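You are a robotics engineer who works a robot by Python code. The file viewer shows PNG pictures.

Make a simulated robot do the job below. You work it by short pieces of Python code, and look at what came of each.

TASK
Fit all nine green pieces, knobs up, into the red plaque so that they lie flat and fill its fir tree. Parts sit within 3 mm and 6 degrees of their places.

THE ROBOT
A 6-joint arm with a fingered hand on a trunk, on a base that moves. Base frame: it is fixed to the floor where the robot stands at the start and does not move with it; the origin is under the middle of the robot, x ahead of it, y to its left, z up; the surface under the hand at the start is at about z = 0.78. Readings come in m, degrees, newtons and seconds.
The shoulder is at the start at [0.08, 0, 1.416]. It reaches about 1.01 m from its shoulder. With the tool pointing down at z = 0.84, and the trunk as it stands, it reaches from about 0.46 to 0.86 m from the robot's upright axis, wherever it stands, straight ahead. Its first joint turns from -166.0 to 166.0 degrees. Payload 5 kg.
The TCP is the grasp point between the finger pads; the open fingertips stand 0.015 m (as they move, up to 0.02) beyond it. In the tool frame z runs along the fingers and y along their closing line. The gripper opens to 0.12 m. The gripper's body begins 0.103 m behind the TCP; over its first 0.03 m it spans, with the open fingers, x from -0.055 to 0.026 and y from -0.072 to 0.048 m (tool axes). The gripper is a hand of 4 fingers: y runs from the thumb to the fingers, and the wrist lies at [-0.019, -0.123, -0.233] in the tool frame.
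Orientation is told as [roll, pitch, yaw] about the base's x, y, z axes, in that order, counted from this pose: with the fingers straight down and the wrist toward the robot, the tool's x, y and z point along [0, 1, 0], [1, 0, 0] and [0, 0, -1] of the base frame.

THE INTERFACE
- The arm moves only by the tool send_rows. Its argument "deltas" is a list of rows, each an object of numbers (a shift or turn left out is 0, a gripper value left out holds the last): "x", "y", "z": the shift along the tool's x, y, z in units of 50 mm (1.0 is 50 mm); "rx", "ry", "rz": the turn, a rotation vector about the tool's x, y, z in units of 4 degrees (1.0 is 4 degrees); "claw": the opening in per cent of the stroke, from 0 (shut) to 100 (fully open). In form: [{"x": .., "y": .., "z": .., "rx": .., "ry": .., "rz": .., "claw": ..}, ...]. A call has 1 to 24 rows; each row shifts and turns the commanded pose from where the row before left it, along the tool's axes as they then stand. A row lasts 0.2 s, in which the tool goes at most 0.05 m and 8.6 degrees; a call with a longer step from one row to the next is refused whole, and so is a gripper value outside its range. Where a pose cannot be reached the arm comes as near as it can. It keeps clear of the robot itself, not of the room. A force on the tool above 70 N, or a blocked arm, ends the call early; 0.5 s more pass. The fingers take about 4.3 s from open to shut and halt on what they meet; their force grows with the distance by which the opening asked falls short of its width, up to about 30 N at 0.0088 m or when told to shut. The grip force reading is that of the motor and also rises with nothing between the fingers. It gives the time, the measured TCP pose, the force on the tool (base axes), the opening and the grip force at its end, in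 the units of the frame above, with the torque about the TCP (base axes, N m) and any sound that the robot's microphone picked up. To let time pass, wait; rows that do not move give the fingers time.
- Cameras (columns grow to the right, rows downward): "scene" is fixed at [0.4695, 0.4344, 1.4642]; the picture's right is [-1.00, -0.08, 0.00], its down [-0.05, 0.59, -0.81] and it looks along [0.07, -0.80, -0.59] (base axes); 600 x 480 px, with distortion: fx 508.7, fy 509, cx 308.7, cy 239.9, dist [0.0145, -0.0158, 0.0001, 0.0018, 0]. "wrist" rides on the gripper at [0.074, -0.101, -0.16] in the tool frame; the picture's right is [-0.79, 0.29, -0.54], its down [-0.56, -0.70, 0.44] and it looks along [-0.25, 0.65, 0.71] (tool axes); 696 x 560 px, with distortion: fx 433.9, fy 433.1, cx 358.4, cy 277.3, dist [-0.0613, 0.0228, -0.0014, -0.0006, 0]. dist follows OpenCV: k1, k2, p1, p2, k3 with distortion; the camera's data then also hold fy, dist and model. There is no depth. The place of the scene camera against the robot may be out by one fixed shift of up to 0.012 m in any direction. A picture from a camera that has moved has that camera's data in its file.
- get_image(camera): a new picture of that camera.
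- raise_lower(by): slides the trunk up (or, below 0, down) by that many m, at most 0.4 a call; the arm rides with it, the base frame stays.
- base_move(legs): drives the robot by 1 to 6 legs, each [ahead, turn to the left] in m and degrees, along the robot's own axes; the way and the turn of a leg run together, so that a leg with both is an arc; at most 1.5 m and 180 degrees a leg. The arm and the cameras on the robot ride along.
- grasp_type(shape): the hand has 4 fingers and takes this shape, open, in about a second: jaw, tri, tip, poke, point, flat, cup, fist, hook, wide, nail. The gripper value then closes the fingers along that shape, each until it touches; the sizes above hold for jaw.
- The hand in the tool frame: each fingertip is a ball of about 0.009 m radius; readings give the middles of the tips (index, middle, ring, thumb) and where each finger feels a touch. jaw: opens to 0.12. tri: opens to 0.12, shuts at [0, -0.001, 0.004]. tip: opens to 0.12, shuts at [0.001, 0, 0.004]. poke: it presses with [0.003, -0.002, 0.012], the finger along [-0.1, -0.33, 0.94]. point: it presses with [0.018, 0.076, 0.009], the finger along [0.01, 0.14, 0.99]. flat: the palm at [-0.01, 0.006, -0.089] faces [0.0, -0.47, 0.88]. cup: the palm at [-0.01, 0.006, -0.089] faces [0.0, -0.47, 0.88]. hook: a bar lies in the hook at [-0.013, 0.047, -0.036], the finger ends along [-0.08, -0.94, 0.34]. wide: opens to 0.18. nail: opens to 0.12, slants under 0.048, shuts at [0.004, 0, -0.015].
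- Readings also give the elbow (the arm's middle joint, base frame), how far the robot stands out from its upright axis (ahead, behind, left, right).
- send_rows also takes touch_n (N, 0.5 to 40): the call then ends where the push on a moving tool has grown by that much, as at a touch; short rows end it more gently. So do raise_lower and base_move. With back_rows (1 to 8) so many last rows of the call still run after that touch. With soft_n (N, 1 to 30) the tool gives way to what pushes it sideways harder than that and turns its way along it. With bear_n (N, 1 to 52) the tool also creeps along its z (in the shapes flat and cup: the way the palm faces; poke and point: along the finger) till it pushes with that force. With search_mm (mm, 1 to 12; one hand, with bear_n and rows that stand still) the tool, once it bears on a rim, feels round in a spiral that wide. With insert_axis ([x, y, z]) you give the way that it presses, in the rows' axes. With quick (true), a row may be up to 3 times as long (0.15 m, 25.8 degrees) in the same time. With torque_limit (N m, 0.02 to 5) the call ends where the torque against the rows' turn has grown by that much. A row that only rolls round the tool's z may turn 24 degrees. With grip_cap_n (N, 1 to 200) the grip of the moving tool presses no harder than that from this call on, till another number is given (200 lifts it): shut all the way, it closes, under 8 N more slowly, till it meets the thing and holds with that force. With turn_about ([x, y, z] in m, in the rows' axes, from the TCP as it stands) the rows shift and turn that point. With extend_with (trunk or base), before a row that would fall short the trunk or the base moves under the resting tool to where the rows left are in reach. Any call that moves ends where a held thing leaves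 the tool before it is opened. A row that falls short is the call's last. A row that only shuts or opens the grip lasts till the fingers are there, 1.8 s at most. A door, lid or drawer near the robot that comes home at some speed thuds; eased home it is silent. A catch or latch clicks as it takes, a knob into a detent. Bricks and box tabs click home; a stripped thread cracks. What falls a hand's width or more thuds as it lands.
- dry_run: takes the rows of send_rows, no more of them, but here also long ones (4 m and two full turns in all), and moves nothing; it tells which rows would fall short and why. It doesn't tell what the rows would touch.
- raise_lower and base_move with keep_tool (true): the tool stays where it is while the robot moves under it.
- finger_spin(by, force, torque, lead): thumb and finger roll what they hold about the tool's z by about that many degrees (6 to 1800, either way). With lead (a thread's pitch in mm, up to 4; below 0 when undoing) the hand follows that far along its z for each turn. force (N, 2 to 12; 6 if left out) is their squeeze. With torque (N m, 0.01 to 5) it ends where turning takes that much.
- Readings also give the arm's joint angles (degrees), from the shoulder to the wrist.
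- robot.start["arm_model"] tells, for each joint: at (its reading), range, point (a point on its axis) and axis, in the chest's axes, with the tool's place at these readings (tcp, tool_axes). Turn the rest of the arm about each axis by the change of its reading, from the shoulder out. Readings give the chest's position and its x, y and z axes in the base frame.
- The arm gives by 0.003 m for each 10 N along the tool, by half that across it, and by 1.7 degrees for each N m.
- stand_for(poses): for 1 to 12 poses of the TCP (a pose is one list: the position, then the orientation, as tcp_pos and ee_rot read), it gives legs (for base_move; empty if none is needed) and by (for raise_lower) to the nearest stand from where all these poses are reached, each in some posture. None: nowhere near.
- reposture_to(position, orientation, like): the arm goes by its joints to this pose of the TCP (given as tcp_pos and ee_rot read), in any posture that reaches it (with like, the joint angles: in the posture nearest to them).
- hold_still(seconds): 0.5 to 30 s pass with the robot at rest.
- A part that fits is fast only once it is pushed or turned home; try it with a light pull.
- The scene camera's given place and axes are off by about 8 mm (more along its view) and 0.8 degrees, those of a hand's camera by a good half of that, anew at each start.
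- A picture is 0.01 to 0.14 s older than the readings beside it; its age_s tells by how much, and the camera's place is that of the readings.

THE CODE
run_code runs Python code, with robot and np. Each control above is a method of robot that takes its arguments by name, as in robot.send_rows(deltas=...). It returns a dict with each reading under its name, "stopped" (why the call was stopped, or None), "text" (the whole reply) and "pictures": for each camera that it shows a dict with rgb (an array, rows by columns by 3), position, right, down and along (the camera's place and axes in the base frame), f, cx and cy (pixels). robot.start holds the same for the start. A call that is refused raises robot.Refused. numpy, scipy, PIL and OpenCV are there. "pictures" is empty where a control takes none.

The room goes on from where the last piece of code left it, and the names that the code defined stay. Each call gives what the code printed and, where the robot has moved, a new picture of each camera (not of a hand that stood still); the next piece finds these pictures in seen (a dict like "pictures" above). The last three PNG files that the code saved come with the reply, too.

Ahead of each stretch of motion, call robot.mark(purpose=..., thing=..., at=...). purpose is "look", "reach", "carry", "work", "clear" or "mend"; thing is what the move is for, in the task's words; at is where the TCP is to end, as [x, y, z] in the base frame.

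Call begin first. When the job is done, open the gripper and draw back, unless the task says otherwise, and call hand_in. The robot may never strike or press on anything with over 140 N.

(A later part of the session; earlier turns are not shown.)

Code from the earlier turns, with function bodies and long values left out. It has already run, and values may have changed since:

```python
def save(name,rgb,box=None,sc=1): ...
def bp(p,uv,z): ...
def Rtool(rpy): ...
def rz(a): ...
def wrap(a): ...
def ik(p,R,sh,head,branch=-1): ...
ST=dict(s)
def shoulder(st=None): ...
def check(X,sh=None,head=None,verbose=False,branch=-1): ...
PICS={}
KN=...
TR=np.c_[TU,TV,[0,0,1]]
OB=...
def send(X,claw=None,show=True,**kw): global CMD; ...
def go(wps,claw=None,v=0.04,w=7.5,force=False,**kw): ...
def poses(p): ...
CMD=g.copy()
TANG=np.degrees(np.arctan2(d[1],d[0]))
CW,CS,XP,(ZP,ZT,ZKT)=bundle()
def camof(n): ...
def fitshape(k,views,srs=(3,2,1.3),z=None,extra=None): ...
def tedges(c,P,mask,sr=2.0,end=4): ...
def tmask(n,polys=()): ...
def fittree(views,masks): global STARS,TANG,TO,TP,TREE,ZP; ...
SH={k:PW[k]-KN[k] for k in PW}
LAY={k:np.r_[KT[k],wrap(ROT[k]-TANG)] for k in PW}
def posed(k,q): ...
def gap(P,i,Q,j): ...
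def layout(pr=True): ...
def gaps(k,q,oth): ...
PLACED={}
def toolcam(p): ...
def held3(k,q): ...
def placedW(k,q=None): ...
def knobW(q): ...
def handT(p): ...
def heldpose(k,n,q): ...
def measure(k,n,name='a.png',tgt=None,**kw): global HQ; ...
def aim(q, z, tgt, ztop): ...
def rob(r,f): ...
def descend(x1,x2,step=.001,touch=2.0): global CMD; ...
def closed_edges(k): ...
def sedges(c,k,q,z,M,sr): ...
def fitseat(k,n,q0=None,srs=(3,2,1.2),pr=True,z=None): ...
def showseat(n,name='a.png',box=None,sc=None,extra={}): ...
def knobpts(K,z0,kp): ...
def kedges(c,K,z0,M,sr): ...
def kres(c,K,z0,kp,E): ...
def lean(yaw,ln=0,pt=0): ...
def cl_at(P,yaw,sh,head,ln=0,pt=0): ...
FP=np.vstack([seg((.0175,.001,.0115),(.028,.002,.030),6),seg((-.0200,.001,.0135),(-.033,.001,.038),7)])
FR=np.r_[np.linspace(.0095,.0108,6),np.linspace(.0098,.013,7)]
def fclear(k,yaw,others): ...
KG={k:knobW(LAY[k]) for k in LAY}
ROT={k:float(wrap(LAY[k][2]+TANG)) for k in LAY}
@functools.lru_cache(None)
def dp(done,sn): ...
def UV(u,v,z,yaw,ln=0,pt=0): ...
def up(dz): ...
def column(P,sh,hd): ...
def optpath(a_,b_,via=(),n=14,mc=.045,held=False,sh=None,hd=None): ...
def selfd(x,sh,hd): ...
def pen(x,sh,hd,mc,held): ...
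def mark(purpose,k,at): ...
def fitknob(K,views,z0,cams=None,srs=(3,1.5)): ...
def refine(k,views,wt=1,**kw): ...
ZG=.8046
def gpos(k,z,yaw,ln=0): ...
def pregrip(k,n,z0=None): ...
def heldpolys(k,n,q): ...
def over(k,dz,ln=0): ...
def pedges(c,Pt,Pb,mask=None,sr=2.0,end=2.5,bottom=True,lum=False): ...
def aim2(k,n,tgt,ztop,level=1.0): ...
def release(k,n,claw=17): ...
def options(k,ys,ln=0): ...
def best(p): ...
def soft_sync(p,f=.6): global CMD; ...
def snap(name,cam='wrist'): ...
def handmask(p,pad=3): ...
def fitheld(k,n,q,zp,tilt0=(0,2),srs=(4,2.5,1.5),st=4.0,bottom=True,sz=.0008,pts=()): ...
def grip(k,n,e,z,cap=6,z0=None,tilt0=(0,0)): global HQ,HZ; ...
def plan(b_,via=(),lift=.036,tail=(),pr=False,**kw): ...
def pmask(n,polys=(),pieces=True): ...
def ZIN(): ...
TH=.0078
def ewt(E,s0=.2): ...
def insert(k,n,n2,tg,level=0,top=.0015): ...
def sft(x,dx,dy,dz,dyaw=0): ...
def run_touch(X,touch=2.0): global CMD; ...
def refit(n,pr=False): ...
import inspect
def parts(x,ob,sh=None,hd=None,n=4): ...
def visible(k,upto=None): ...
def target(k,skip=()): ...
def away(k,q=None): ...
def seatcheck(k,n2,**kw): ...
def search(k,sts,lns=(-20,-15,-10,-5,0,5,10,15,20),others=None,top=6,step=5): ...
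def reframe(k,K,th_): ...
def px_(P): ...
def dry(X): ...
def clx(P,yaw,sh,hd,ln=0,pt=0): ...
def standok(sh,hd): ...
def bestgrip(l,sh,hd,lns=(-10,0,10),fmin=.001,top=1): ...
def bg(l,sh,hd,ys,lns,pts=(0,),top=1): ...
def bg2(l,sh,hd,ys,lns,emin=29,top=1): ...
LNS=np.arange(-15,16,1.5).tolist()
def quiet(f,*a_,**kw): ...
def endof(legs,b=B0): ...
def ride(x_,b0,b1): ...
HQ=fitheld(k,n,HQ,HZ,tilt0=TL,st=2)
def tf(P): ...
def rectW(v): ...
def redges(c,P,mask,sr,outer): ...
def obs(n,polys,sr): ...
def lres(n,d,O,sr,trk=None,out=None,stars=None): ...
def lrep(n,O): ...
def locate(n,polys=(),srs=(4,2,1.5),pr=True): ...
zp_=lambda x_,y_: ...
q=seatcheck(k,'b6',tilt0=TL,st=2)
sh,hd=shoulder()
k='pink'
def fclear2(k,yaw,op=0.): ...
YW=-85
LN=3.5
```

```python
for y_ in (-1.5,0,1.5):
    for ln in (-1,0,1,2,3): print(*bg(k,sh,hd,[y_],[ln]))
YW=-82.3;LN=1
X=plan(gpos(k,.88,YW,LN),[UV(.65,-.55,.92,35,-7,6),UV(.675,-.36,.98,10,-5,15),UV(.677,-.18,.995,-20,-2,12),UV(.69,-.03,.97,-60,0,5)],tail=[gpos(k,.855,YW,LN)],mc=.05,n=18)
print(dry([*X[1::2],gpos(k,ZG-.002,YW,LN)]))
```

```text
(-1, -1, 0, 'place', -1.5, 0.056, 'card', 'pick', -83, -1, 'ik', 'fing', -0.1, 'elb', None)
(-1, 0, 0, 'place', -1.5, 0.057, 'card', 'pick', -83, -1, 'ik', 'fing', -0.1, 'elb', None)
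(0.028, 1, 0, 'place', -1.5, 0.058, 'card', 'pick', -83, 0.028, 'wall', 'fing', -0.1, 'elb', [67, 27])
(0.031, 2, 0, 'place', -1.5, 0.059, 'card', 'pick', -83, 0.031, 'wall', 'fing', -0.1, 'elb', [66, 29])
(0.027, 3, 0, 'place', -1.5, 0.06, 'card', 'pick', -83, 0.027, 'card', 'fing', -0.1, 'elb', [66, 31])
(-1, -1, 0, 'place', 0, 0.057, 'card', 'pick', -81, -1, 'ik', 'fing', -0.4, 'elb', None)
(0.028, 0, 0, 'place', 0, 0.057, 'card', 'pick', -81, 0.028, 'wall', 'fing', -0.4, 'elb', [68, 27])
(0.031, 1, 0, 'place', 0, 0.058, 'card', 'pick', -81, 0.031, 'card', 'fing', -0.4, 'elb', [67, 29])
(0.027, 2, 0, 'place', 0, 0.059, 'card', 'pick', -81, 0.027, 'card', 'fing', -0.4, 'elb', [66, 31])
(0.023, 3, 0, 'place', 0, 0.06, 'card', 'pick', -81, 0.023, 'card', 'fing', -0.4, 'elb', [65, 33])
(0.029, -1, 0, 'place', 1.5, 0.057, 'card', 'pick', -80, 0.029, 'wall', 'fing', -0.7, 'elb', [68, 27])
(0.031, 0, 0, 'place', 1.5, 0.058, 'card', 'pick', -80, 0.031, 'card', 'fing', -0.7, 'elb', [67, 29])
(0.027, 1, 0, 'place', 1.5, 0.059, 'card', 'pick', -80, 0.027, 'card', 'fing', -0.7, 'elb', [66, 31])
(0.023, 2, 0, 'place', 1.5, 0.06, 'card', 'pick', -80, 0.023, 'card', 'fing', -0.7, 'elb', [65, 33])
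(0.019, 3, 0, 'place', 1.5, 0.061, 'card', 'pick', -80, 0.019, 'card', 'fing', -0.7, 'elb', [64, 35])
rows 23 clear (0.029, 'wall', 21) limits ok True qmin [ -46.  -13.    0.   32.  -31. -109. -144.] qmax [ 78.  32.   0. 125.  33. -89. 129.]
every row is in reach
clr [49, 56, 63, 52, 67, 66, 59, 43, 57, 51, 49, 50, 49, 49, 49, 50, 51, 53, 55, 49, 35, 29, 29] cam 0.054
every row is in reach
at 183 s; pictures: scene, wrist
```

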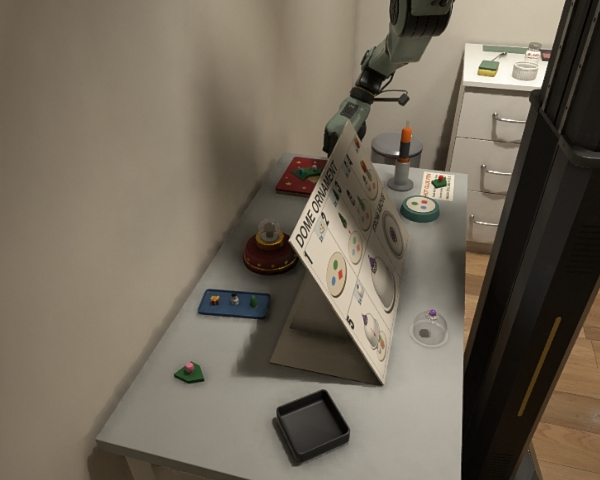

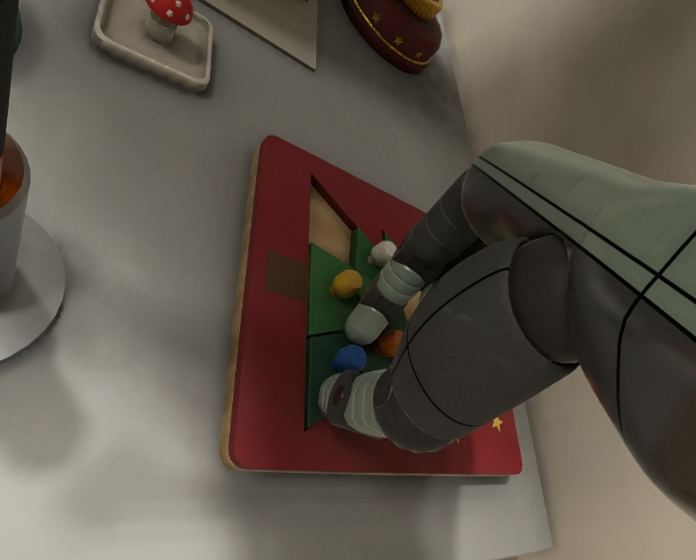

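```python
print(bp(camof('b2'),[[247,138],[410,238]],.78)@TR)
mark('reach',k,gpos(k,ZG,YW,LN));r=send(X,claw=[None,None,None,20])
p=snap('k1');soft_sync(p);poses(p)
im=refine(k,['y2','y3','b0','k1']);save('b.png',im);print(np.round(SH[k]*1000,1).tolist(),ROT[k],ST['chest position'],ST['joint angles'])
```

```text
[[0.8048 0.1765 0.78  ]
 [0.7905 0.0471 0.78  ]]
t 189.4 | stopped None | tcp_pos [0.7151, -0.0927, 0.8554] | ee_rot [0.9, 0.0, -82.3] | contact_force [-0.3, -0.2, -0.2] | width 0.0232 | gripper_force 0.1 {"joints allow a turn about the tool's z of": [40.0, -250.0]}
 cmd [  0.7145  -0.0932   0.8552   0.9572  -0.0596 -82.32  ] 
 tcp [  0.7151  -0.0927   0.8554   0.9      0.     -82.3   ] 
 cam [  0.7148  -0.0941   0.8556   0.9584  -0.1978 -82.3205] 
 fk  [  0.7135  -0.0925   0.8552   0.9279  -0.0999 -82.3795]
pink n [205, 223, 51, 117] rms [0.07, 0.07, 0.16, 0.13] off [[0.1, 0.2], [0.2, 0.4], [-0.3, -0.5], [-0.0, -0.1]] 
   len [35.7 17.8 29.  25.5 29.6] ang [ 75.6 103.3 142.5  77.8 140.8]
knob [ 0.7152 -0.0915] n [36] res 0.16
wall gap, piece gap [0.853  1.0448]
pink [ 0.0833  0.014  91.7416] {'w2': [0.8, 0.9], 'white': [1.0, 1.3], 'teal': [1.2, 1.3], 'grey': [1.1, 1.0], 'purple': [1.2, 1.1]}
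[[26.8, 6.7], [5.1, -21.6], [-11.1, -14.3], [-24.9, 11.3], [-0.4, 18.3]] 81.1510585007469 [0.2226, -0.3447, 1.5613] [-45.9, 24.8, 0.0, 51.1, -29.5, -98.7, 129.2]
at 189 s; pictures: scene, wrist, b.png
```

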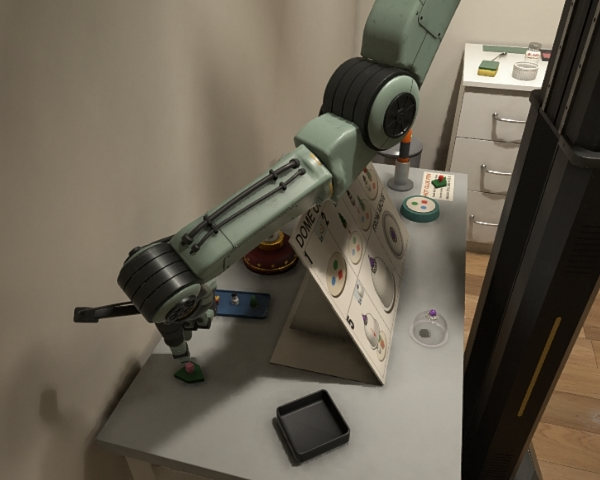

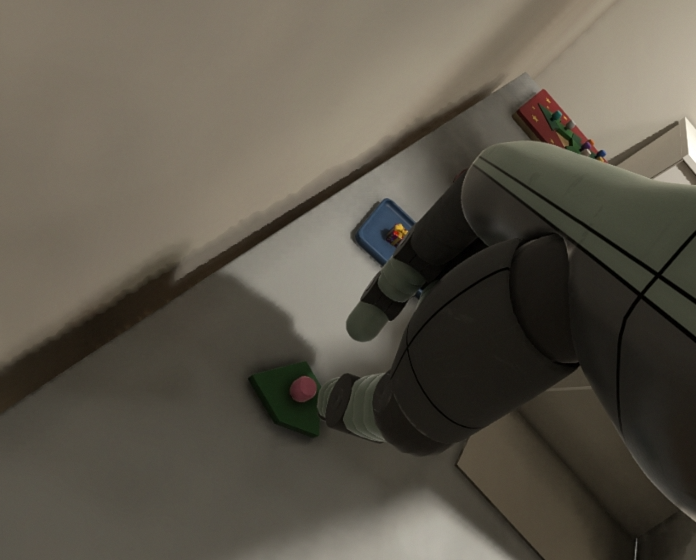

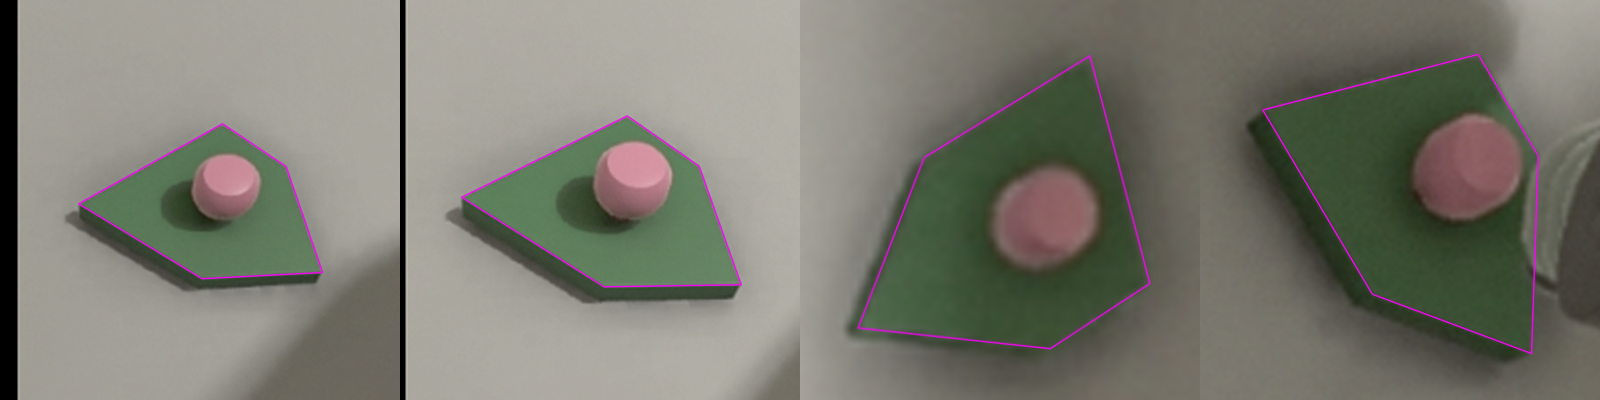

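```python
LN=1.3;tx=dry([gpos(k,ZG-.002,YW,LN)]);print(tx);assert 'every' in tx
go([gpos(k,ZG+.001,YW,LN)],claw=18,v=.012);e,z=pregrip(k,'k2');poses(PICS['k2']);print(ST['chest position'],ST['joint angles'])
```

```text
every row is in reach
rows 7 clear (0.027, 'card', 4) limits ok True qmin [-46.  25.   0.  31. -30. -98. 129.] qmax [-46.  31.   0.  50. -29. -86. 136.]
t 191.1 | stopped None | tcp_pos [0.7146, -0.0924, 0.8059] | ee_rot [1.2, 0.1, -82.3] | contact_force [-0.7, 0.4, -0.1] | width 0.0218 | gripper_force 0.2 {"joints allow a turn about the tool's z of": [0.0, -220.0]}
knob [ 0.715  -0.0903] n [21] res 0.23
knob off the pinch point (fwd,left) mm [-0.1  0.3] tcp z 0.8057 [[0.0008, 0.0196, 0.0056], [0.0005, -0.0212, 0.0035]]
 cmd [  0.7143  -0.0932   0.8056   1.3      0.     -82.3   ] 
 tcp [  0.7146  -0.0924   0.8059   1.2      0.1    -82.3   ] 
 cam [  0.7138  -0.0924   0.8055   1.2885  -0.0012 -82.3571] 
 fk  [  0.713   -0.0919   0.8059   1.2017   0.0834 -82.3099]
[0.2226, -0.3448, 1.5613] [-46.0, 31.0, 0.0, 31.0, -29.2, -86.3, 136.2]
at 191 s; pictures: scene, wrist, a.png
```

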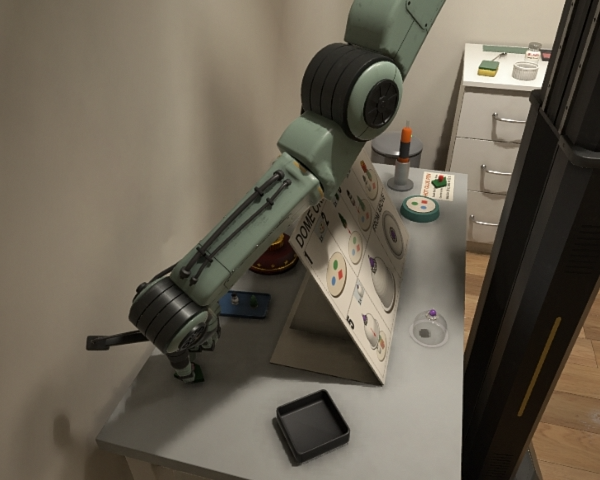

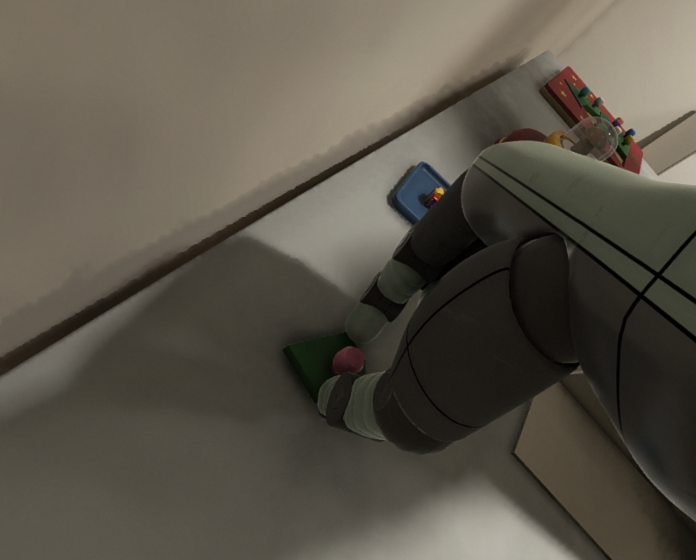

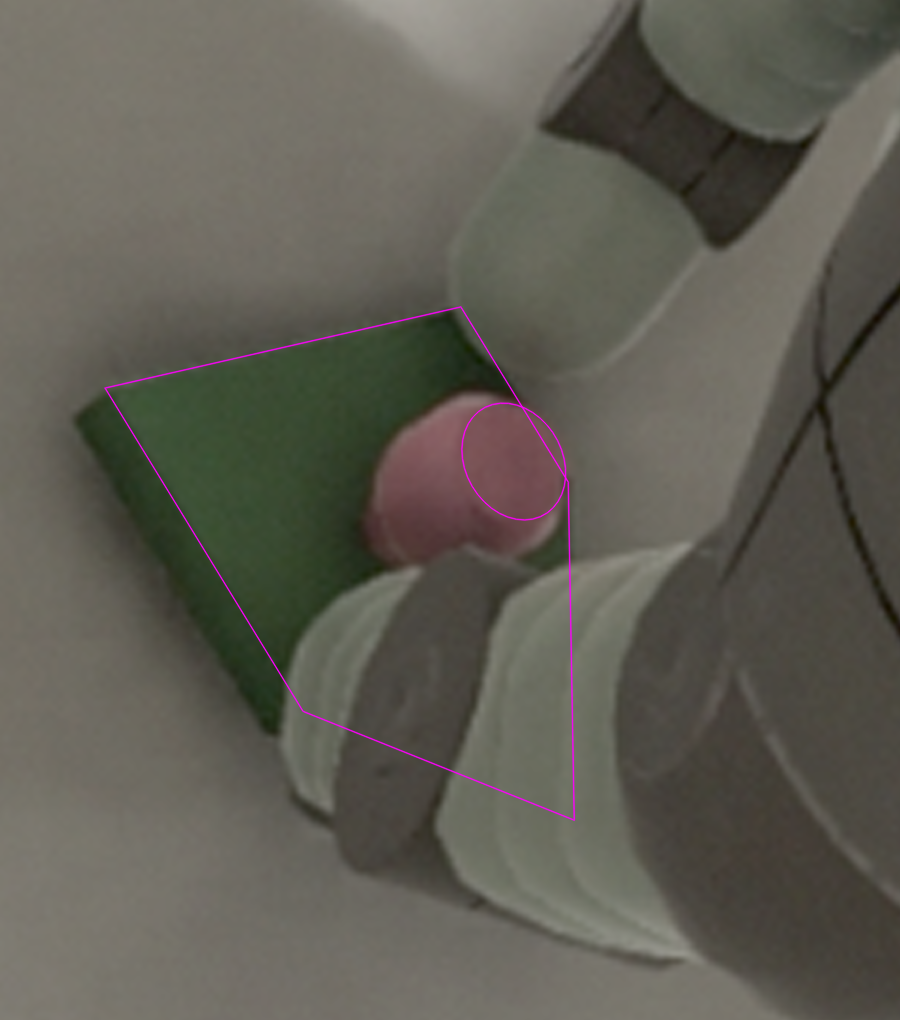

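```python
TL=(-1.5,1);grip(k,'k3',e*0,ZG,tilt0=(-1.3,0));poses(PICS['k3']);print(over(k,.025,LN))
X=plan(over(k,.05,LN),[UV(.70,-.04,.97,-65,0,5),UV(.68,-.18,.995,-48,-2,12),UV(.68,-.36,.98,-28,-3,12),UV(.68,-.52,.93,-10,0,5)],tail=[over(k,.026,LN)],pr=True,held=True,mc=.05,n=18)
```

```text
t 192.4 | stopped None | tcp_pos [0.7148, -0.0922, 0.8062] | ee_rot [1.2, 0.1, -82.3] | contact_force [-0.7, 0.8, 0.5] | width 0.0057 | gripper_force 5.7 {'mean force': [0.0, 0.18, 0.37], 'touch': [[0.0006, 0.0077, 0.0056], None, None, [0.0012, -0.0061, 0.0038]], "joints allow a turn about the tool's z of": [0.0, -220.0]}
[[0.0025, 0.013, 0.0048], [-0.0001, -0.0143, 0.0044]] -0.017849802338731645
held [  0.12   0.59 -18.56  82.63  -2.75  -0.97] sd [0.3 0.2 0.5 0.5 0.8 0.6] knob 15 0.43 {(3, 1.0): (4, 0.09), (4, 0.0): (27, 0.05), (4, 1.0): (28, 0.08), (0, 0.0): (23, 0.02)}
 cmd [  0.7143  -0.0932   0.8056   1.3      0.     -82.3   ] 
 tcp [  0.7148  -0.0922   0.8062   1.2      0.1    -82.3   ] 
 cam [  0.7139  -0.0921   0.8058   1.2939   0.0044 -82.3699] 
 fk  [  0.715   -0.0911   0.8056   1.2746   0.1393 -82.3097]
[ 0.5543 -0.7292  0.8468  1.3     0.     -1.4828]
rows 24 clear (0.026, 'card', 0) limits ok True qmin [ -48.  -13.    0.   36.  -35. -109.  -78.] qmax [ 72.  29.   0. 125.  37. -74. 135.]
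every row is in reach
clr [26, 25, 27, 35, 46, 51, 56, 53, 51, 50, 50, 49, 49, 49, 49, 49, 49, 50, 52, 52, 52, 66, 65, 63] cam 0.076
[[  0.72    0.032   0.813   1.3     0.    -82.3  ]
 [  0.72    0.032   0.837   1.3     0.    -82.3  ]
 [  0.709   0.04    0.903  -0.947  -1.301 -74.523]
 [  0.703  -0.021   0.953  -1.402   3.102 -61.931]
 [  0.698  -0.1     0.974  -1.825   8.245 -53.215]
 [  0.692  -0.181   0.985  -2.3    12.815 -45.868]
 [  0.687  -0.262   0.989  -2.507  16.338 -38.888]
 [  0.684  -0.344   0.982  -1.884  16.967 -31.501]
 [  0.685  -0.424   0.965  -0.317  14.211 -23.511]
 [  0.685  -0.502   0.939   1.25   10.04  -15.288]
 [  0.68   -0.575   0.903   1.769   4.577  -7.055]
 [  0.673  -0.622   0.86    1.3     0.     -1.483]]
at 192 s; pictures: scene, wrist, a.png
```

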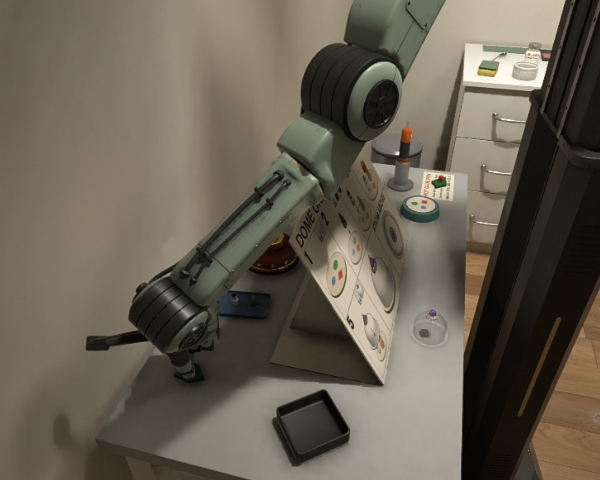

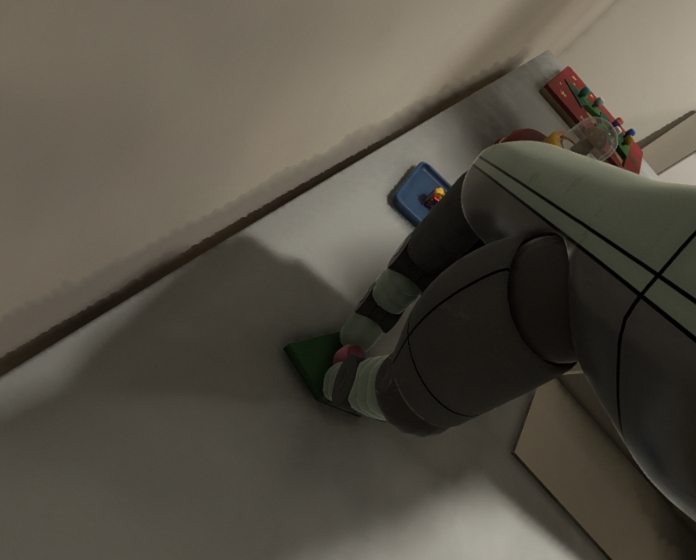

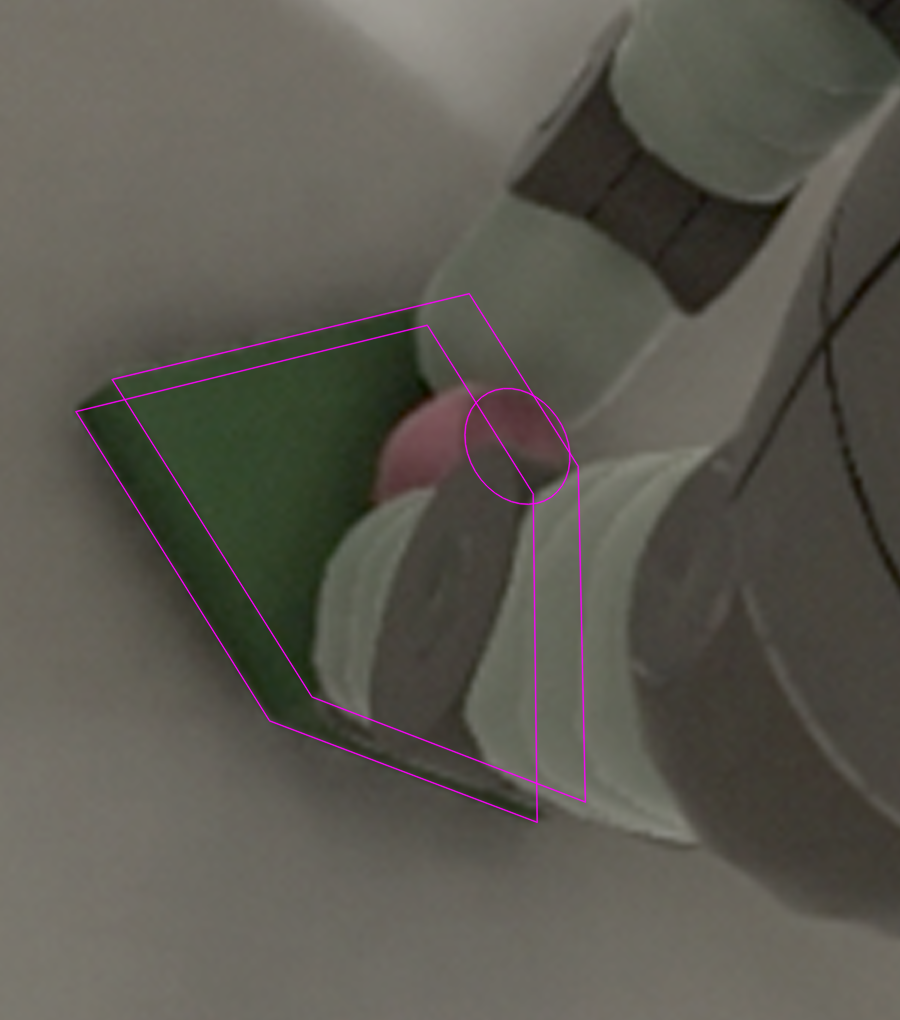

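```python
HZ=-.0181;mark('carry',k,over(k,-.006,LN));r=send(X)
n='k4';p=snap(n);poses(p);print(p['pin'],ST['chest position'])
HQ=fitheld(k,n,HQ,HZ,tilt0=TL,st=2)
locate(n,heldpolys(k,n,HQ)[:2]);tg=target(k)
q,z=measure(k,n,tgt=tg,sz=.0005,tilt0=TL,st=2);showseat(n,'b.png')
```

```text
t 197.9 | stopped None | tcp_pos [0.5517, -0.7268, 0.8474] | ee_rot [1.3, 0.1, -1.6] | contact_force [0.9, -0.3, -0.1] | width 0.0071 | gripper_force 6.1 {'touch': [[0.0011, 0.0067, 0.0049], None, None, [0.0006, -0.0051, 0.0039]], "joints allow a turn about the tool's z of": [220.0, -90.0]}
 cmd [ 0.5543 -0.7292  0.8478  1.3     0.     -1.4828] 
 tcp [ 0.5517 -0.7268  0.8474  1.3     0.1    -1.6   ] 
 cam [ 0.5527 -0.728   0.8477  1.3678 -0.0489 -1.552 ] 
 fk  [ 0.5526 -0.727   0.8477  1.3258 -0.0041 -1.6282]
[0.0002 0.0009] [0.2239, -0.3447, 1.5607]
held [ -0.11   0.64 -18.57  81.84  -2.64   0.39] sd [0.3 0.2 0.6 0.7 0.9 0.7] knob 16 0.39 {(3, 1.0): (7, 0.07), (4, 0.0): (27, -0.29), (4, 1.0): (29, 0.08), (0, 0.0): (21, -0.08)}
loc k4 [-0.66  0.2   0.63 -0.42  0.3   0.26] stars 2 {0: 0.35, 2: 1.01, 10: -0.01} {0: 0.0} {0: 0.0, 1: 0.02, 2: 0.05}
target [-0.21 -0.26 -0.09] {'w2': [1.1, 1.3], 'white': [0.8, 1.1], 'teal': [1.3, 0.9], 'grey': [1.3, 1.2], 'purple': [1.6, 1.4]}
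held [ -0.22   0.7  -18.36  81.83  -2.77   0.29] sd [0.2 0.2 0.4 0.7 0.8 0.6] knob 16 0.39 {(3, 1.0): (8, 0.06), (4, 0.0): (27, -0.25), (4, 1.0): (29, 0.09), (0, 0.0): (21, -0.08)}
loc k4 [-0.66  0.2   0.63 -0.42  0.3   0.26] stars 2 {0: 0.35, 2: 1.01, 10: -0.01} {0: 0.0} {0: 0.0, 1: 0.02, 2: 0.05}
piece-target (mm,mm,deg) [-2.92  2.02 -0.79] underside over rim mm 26.29 tilt 1.5 
 gaps {'w2': [0.9, 1.5], 'white': [-2.8, -2.0], 'teal': [4.6, 4.5], 'grey': [4.4, 4.7], 'purple': [-0.9, -0.7]}
at 198 s; pictures: scene, wrist, a.png, b.png
```

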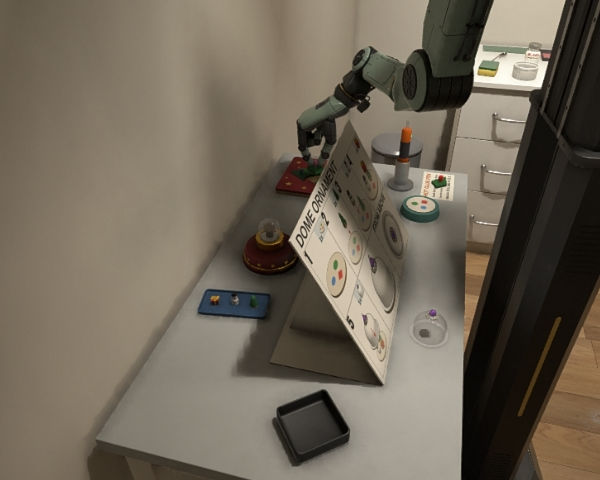

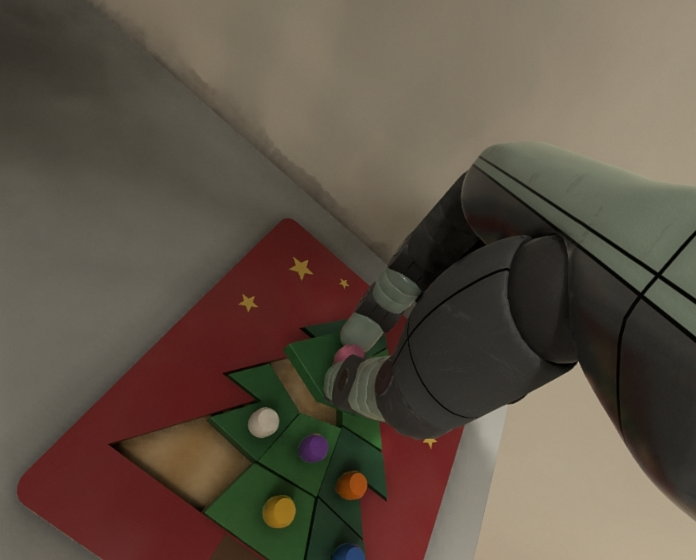

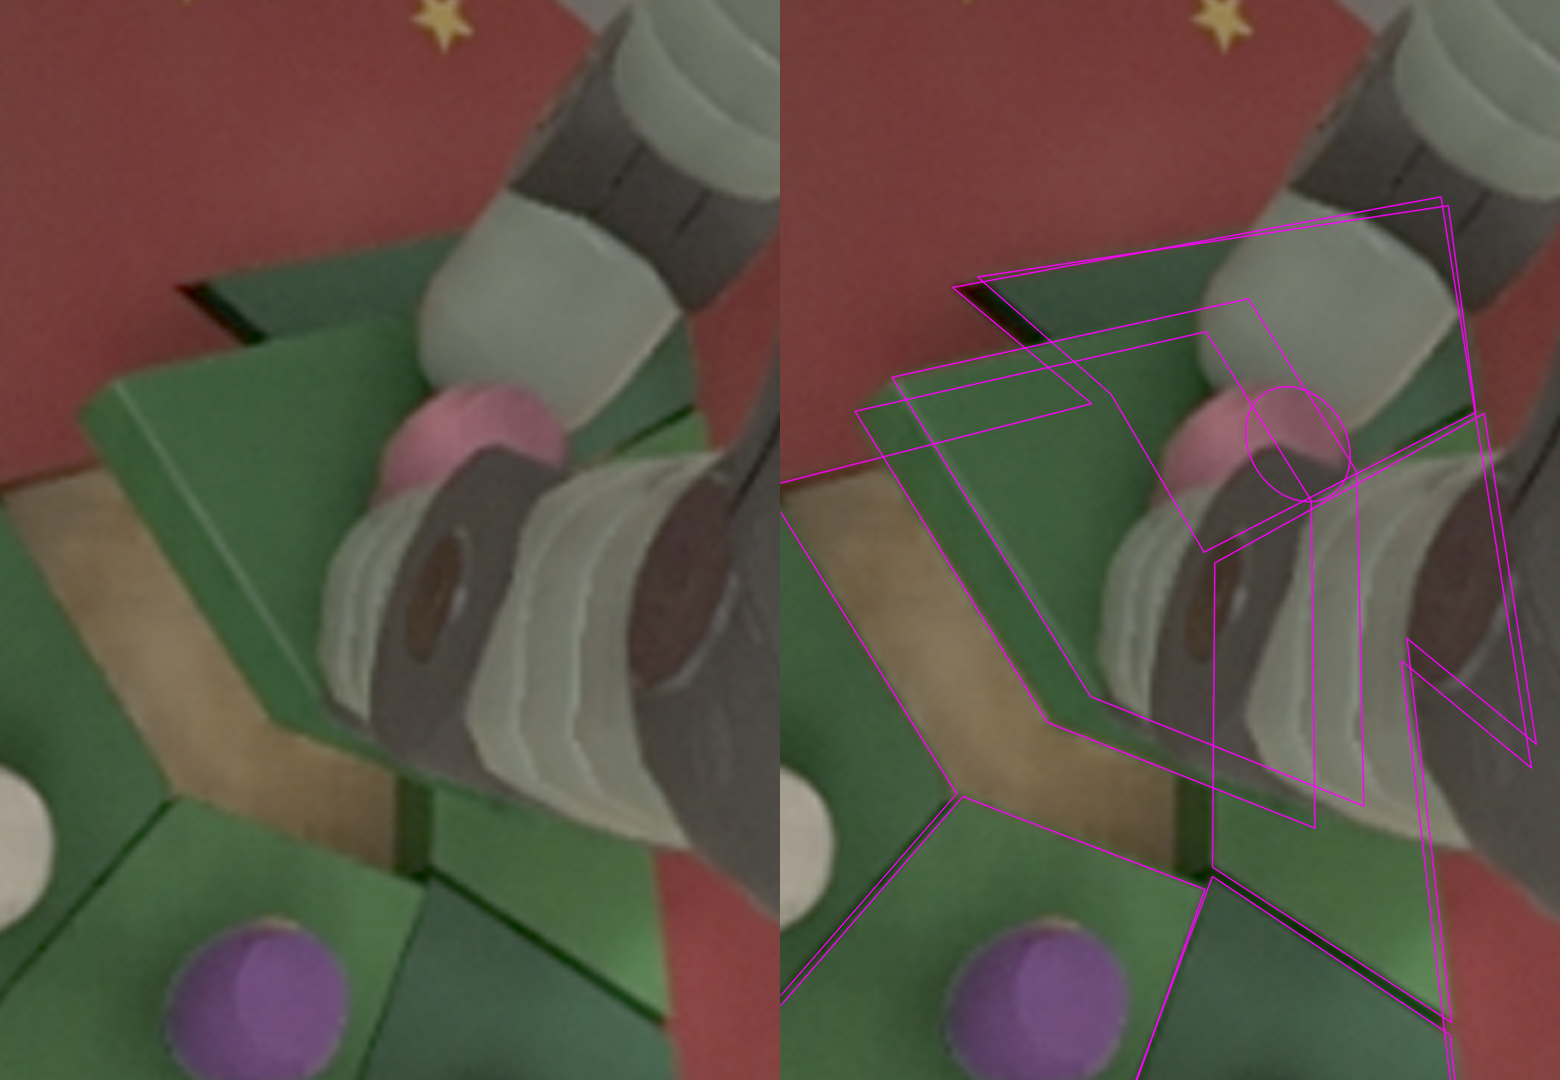

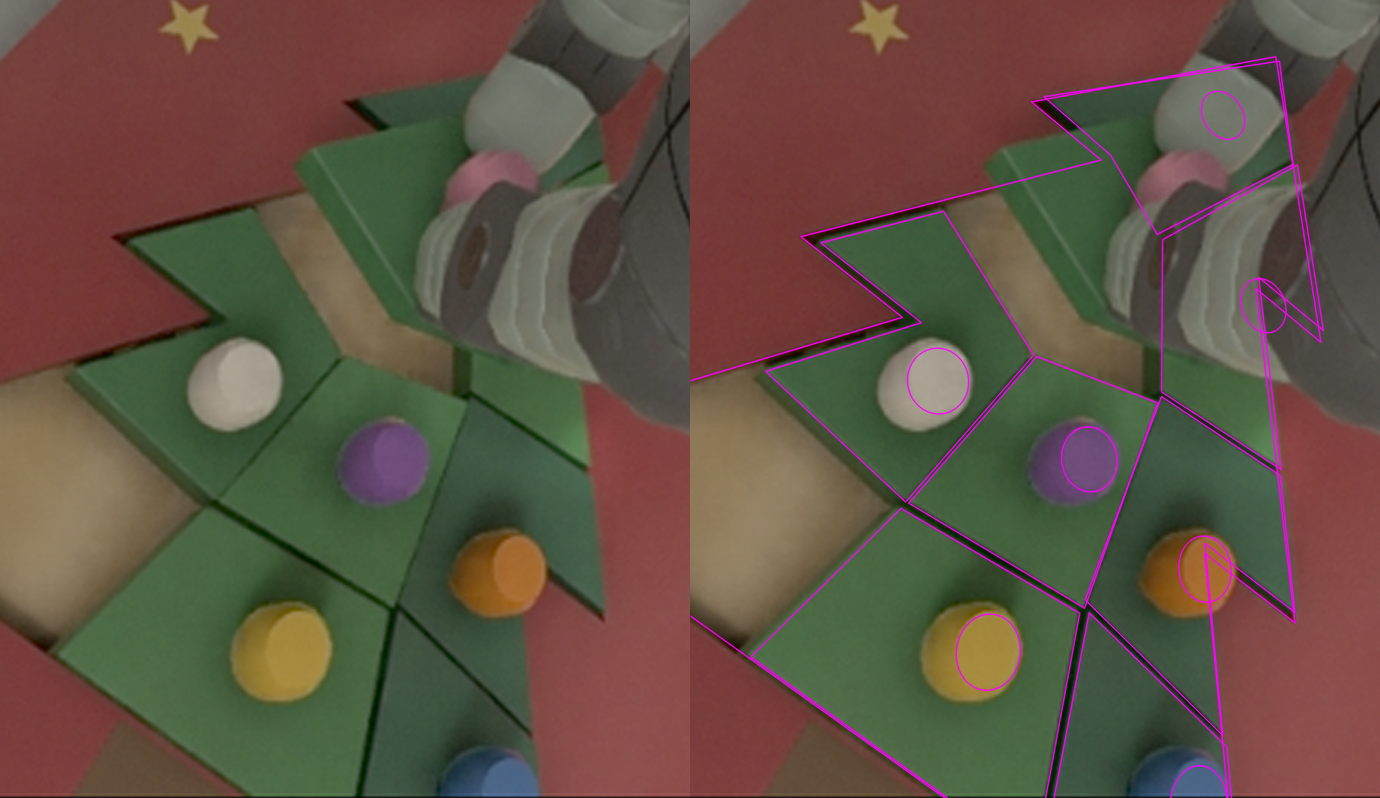

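```python
t1=tg+[.0003,.0004,0];print(gaps(k,t1,PLACED))
X=[aim2(k,n,t1,ZP+TH+h/1000,level=.6) for h in (23,18.5,14,9.5,6.2,4.4,3.6)]
print(X[-1]);assert check(X)
r=run_touch(X);n='k5';p=snap(n);poses(p);q,z=measure(k,n,tgt=tg,sz=.0005,tilt0=TL,st=2)
```

```text
{'w2': [0.6, 0.8], 'white': [0.9, 1.2], 'teal': [1.1, 0.8], 'grey': [1.5, 1.4], 'purple': [2.0, 1.8]}
[ 0.5571 -0.7316  0.825   2.1872 -0.1902 -0.6986]
rows 7 clear (0.06, 'card', 4) limits ok True qmin [ 72.   9.   0.  68.  37. -74. -82.] qmax [ 72.  10.   0.  73.  38. -71. -79.]
199.6 None [-0.6, -0.7, 0.0] [[0.0012, 0.0072, 0.0045], None, None, [0.0009, -0.0054, 0.0039]]
 cmd [ 0.5571 -0.7316  0.825   2.1872 -0.1902 -0.6986] 
 tcp [ 0.5587 -0.73    0.8243  2.2    -0.4    -0.8   ] 
 cam [ 0.5581 -0.7312  0.826   2.1638 -0.5294 -0.743 ] 
 fk  [ 0.5588 -0.7302  0.8247  2.1875 -0.3549 -0.7593]
held [ -0.28   0.76 -18.3   82.19  -2.15   0.57] sd [0.2 0.2 0.4 0.6 0.8 0.6] knob 15 0.26 {(3, 1.0): (12, 0.07), (4, 0.0): (29, -0.27), (4, 1.0): (29, 0.11), (0, 0.0): (23, -0.04)}
loc k5 [-0.18  1.54  1.78 -0.45  0.04  0.28] stars 2 {0: 0.38, 10: -0.1} {} {0: 0.01, 1: 0.01, 2: 0.01, 3: 0.17}
piece-target (mm,mm,deg) [3.78 0.1  0.48] underside over rim mm 3.79 tilt 0.2 
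 gaps {'w2': [-1.0, -1.1], 'white': [4.3, 4.4], 'teal': [-2.1, -2.5], 'grey': [-0.4, -0.7], 'purple': [5.4, 5.0]}
at 200 s; pictures: scene, wrist, a.png
```

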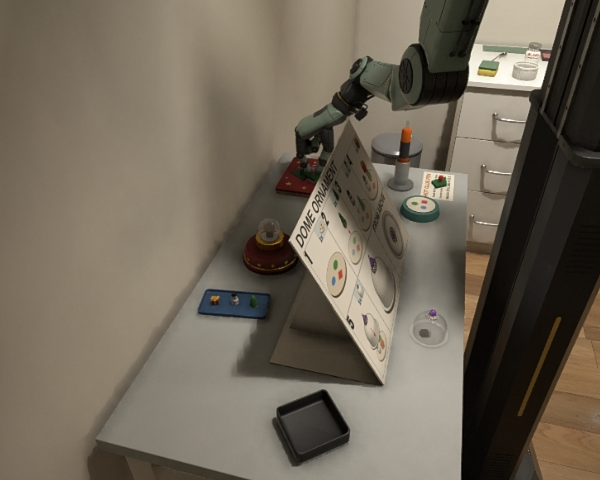

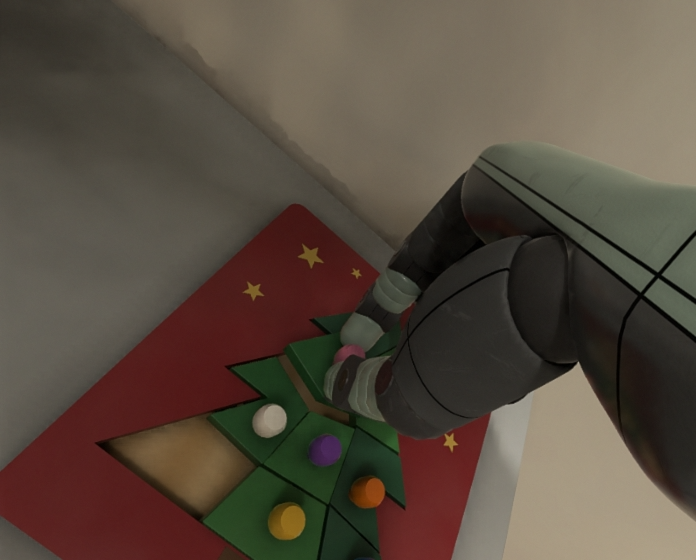

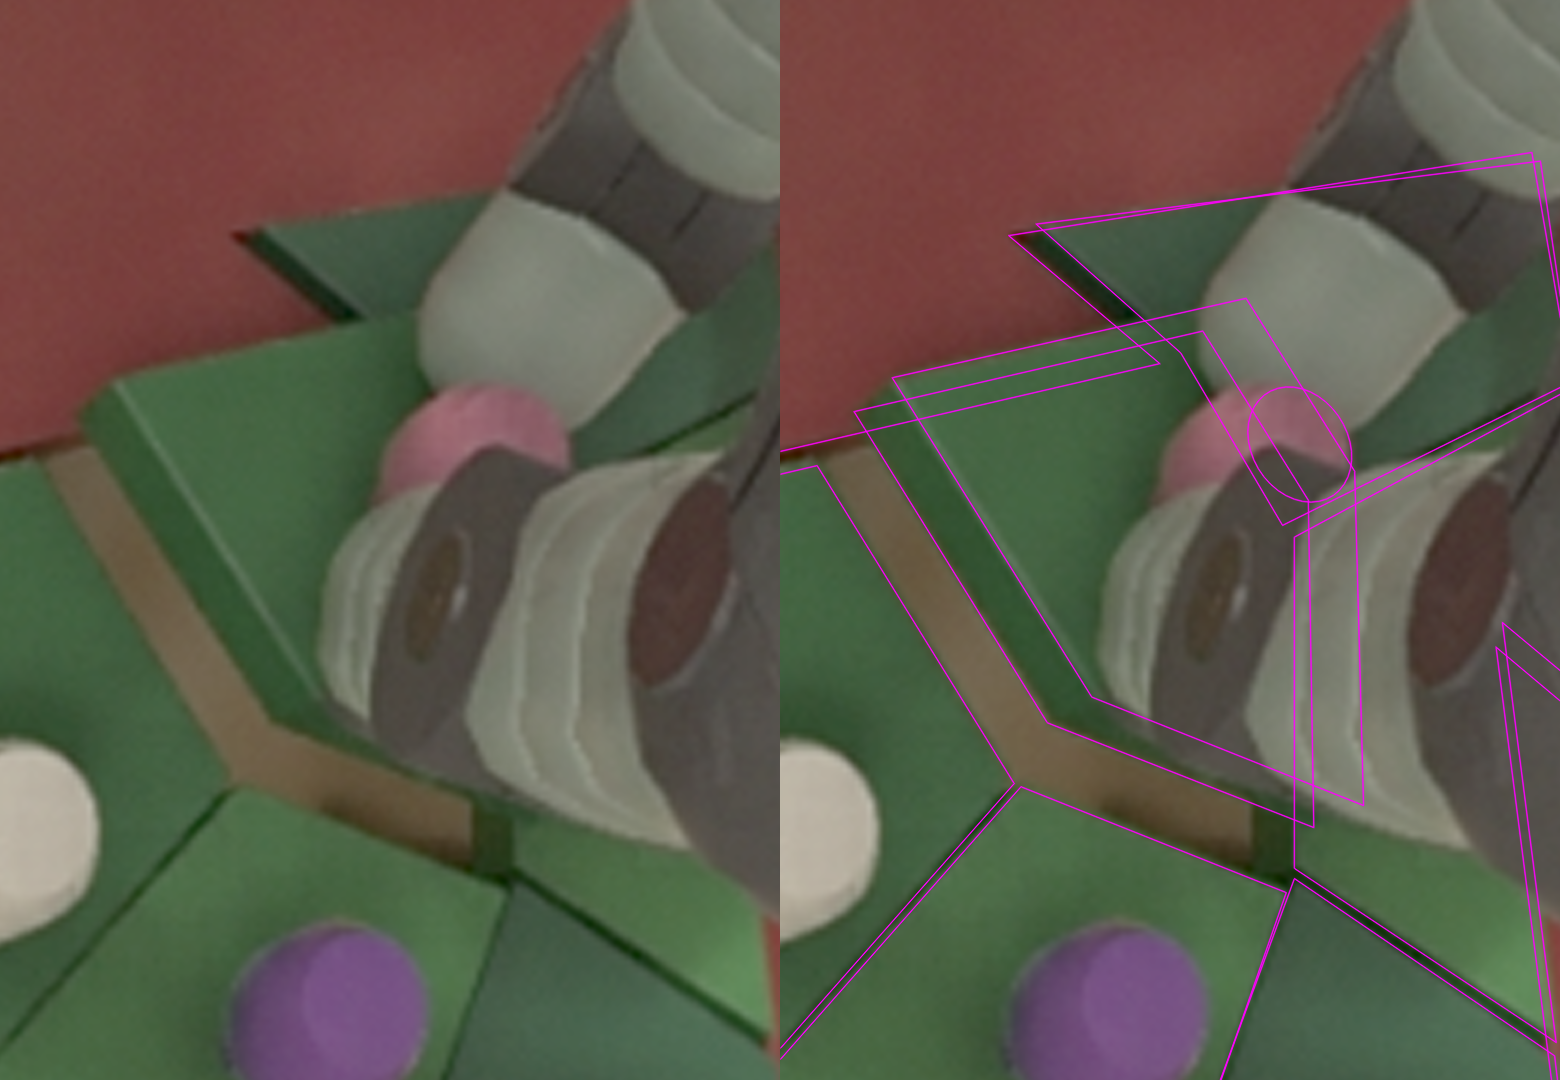

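```python
x0=CMD.copy();r=run_touch([sft(x0,-1.4,.1,-.2,-.2),sft(x0,-2.4,.2,-.5,-.4),sft(x0,-2.9,.2,-.7,-.4)])
n='k6';p=snap(n);poses(p);q,z=measure(k,n,tgt=tg,sz=.0005,tilt0=TL,st=2)
```

```text
200.4 None [0.9, -0.3, 1.0] [[0.0011, 0.0071, 0.005], None, None, [0.0012, -0.0065, 0.0035]]
 cmd [ 0.5543 -0.7309  0.8243  2.1872 -0.1902 -1.0986] 
 tcp [ 0.5537 -0.7305  0.8242  2.2    -0.4    -0.8   ] 
 cam [ 0.5544 -0.7314  0.8244  2.1387 -0.479  -0.8212] 
 fk  [ 0.5554 -0.7296  0.8247  2.1522 -0.3593 -0.7392]
held [ -0.36   0.84 -18.19  82.26  -2.03   0.54] sd [0.2 0.2 0.4 0.6 0.8 0.6] knob 15 0.41 {(3, 1.0): (6, -0.11), (4, 0.0): (28, -0.18), (4, 1.0): (29, 0.25), (0, 0.0): (23, -0.07)}
loc k6 [-0.81  0.62  0.9  -0.12  0.67  0.5 ] stars 2 {0: 0.4, 10: -0.04} {0: 0.01} {0: -0.0, 1: 0.0, 2: 0.03}
piece-target (mm,mm,deg) [-0.07  0.04  0.48] underside over rim mm 3.55 tilt 0.2 
 gaps {'w2': [1.3, 1.2], 'white': [0.8, 0.8], 'teal': [1.5, 1.0], 'grey': [1.5, 1.1], 'purple': [1.7, 1.3]}
at 200 s; pictures: scene, wrist, a.png
```

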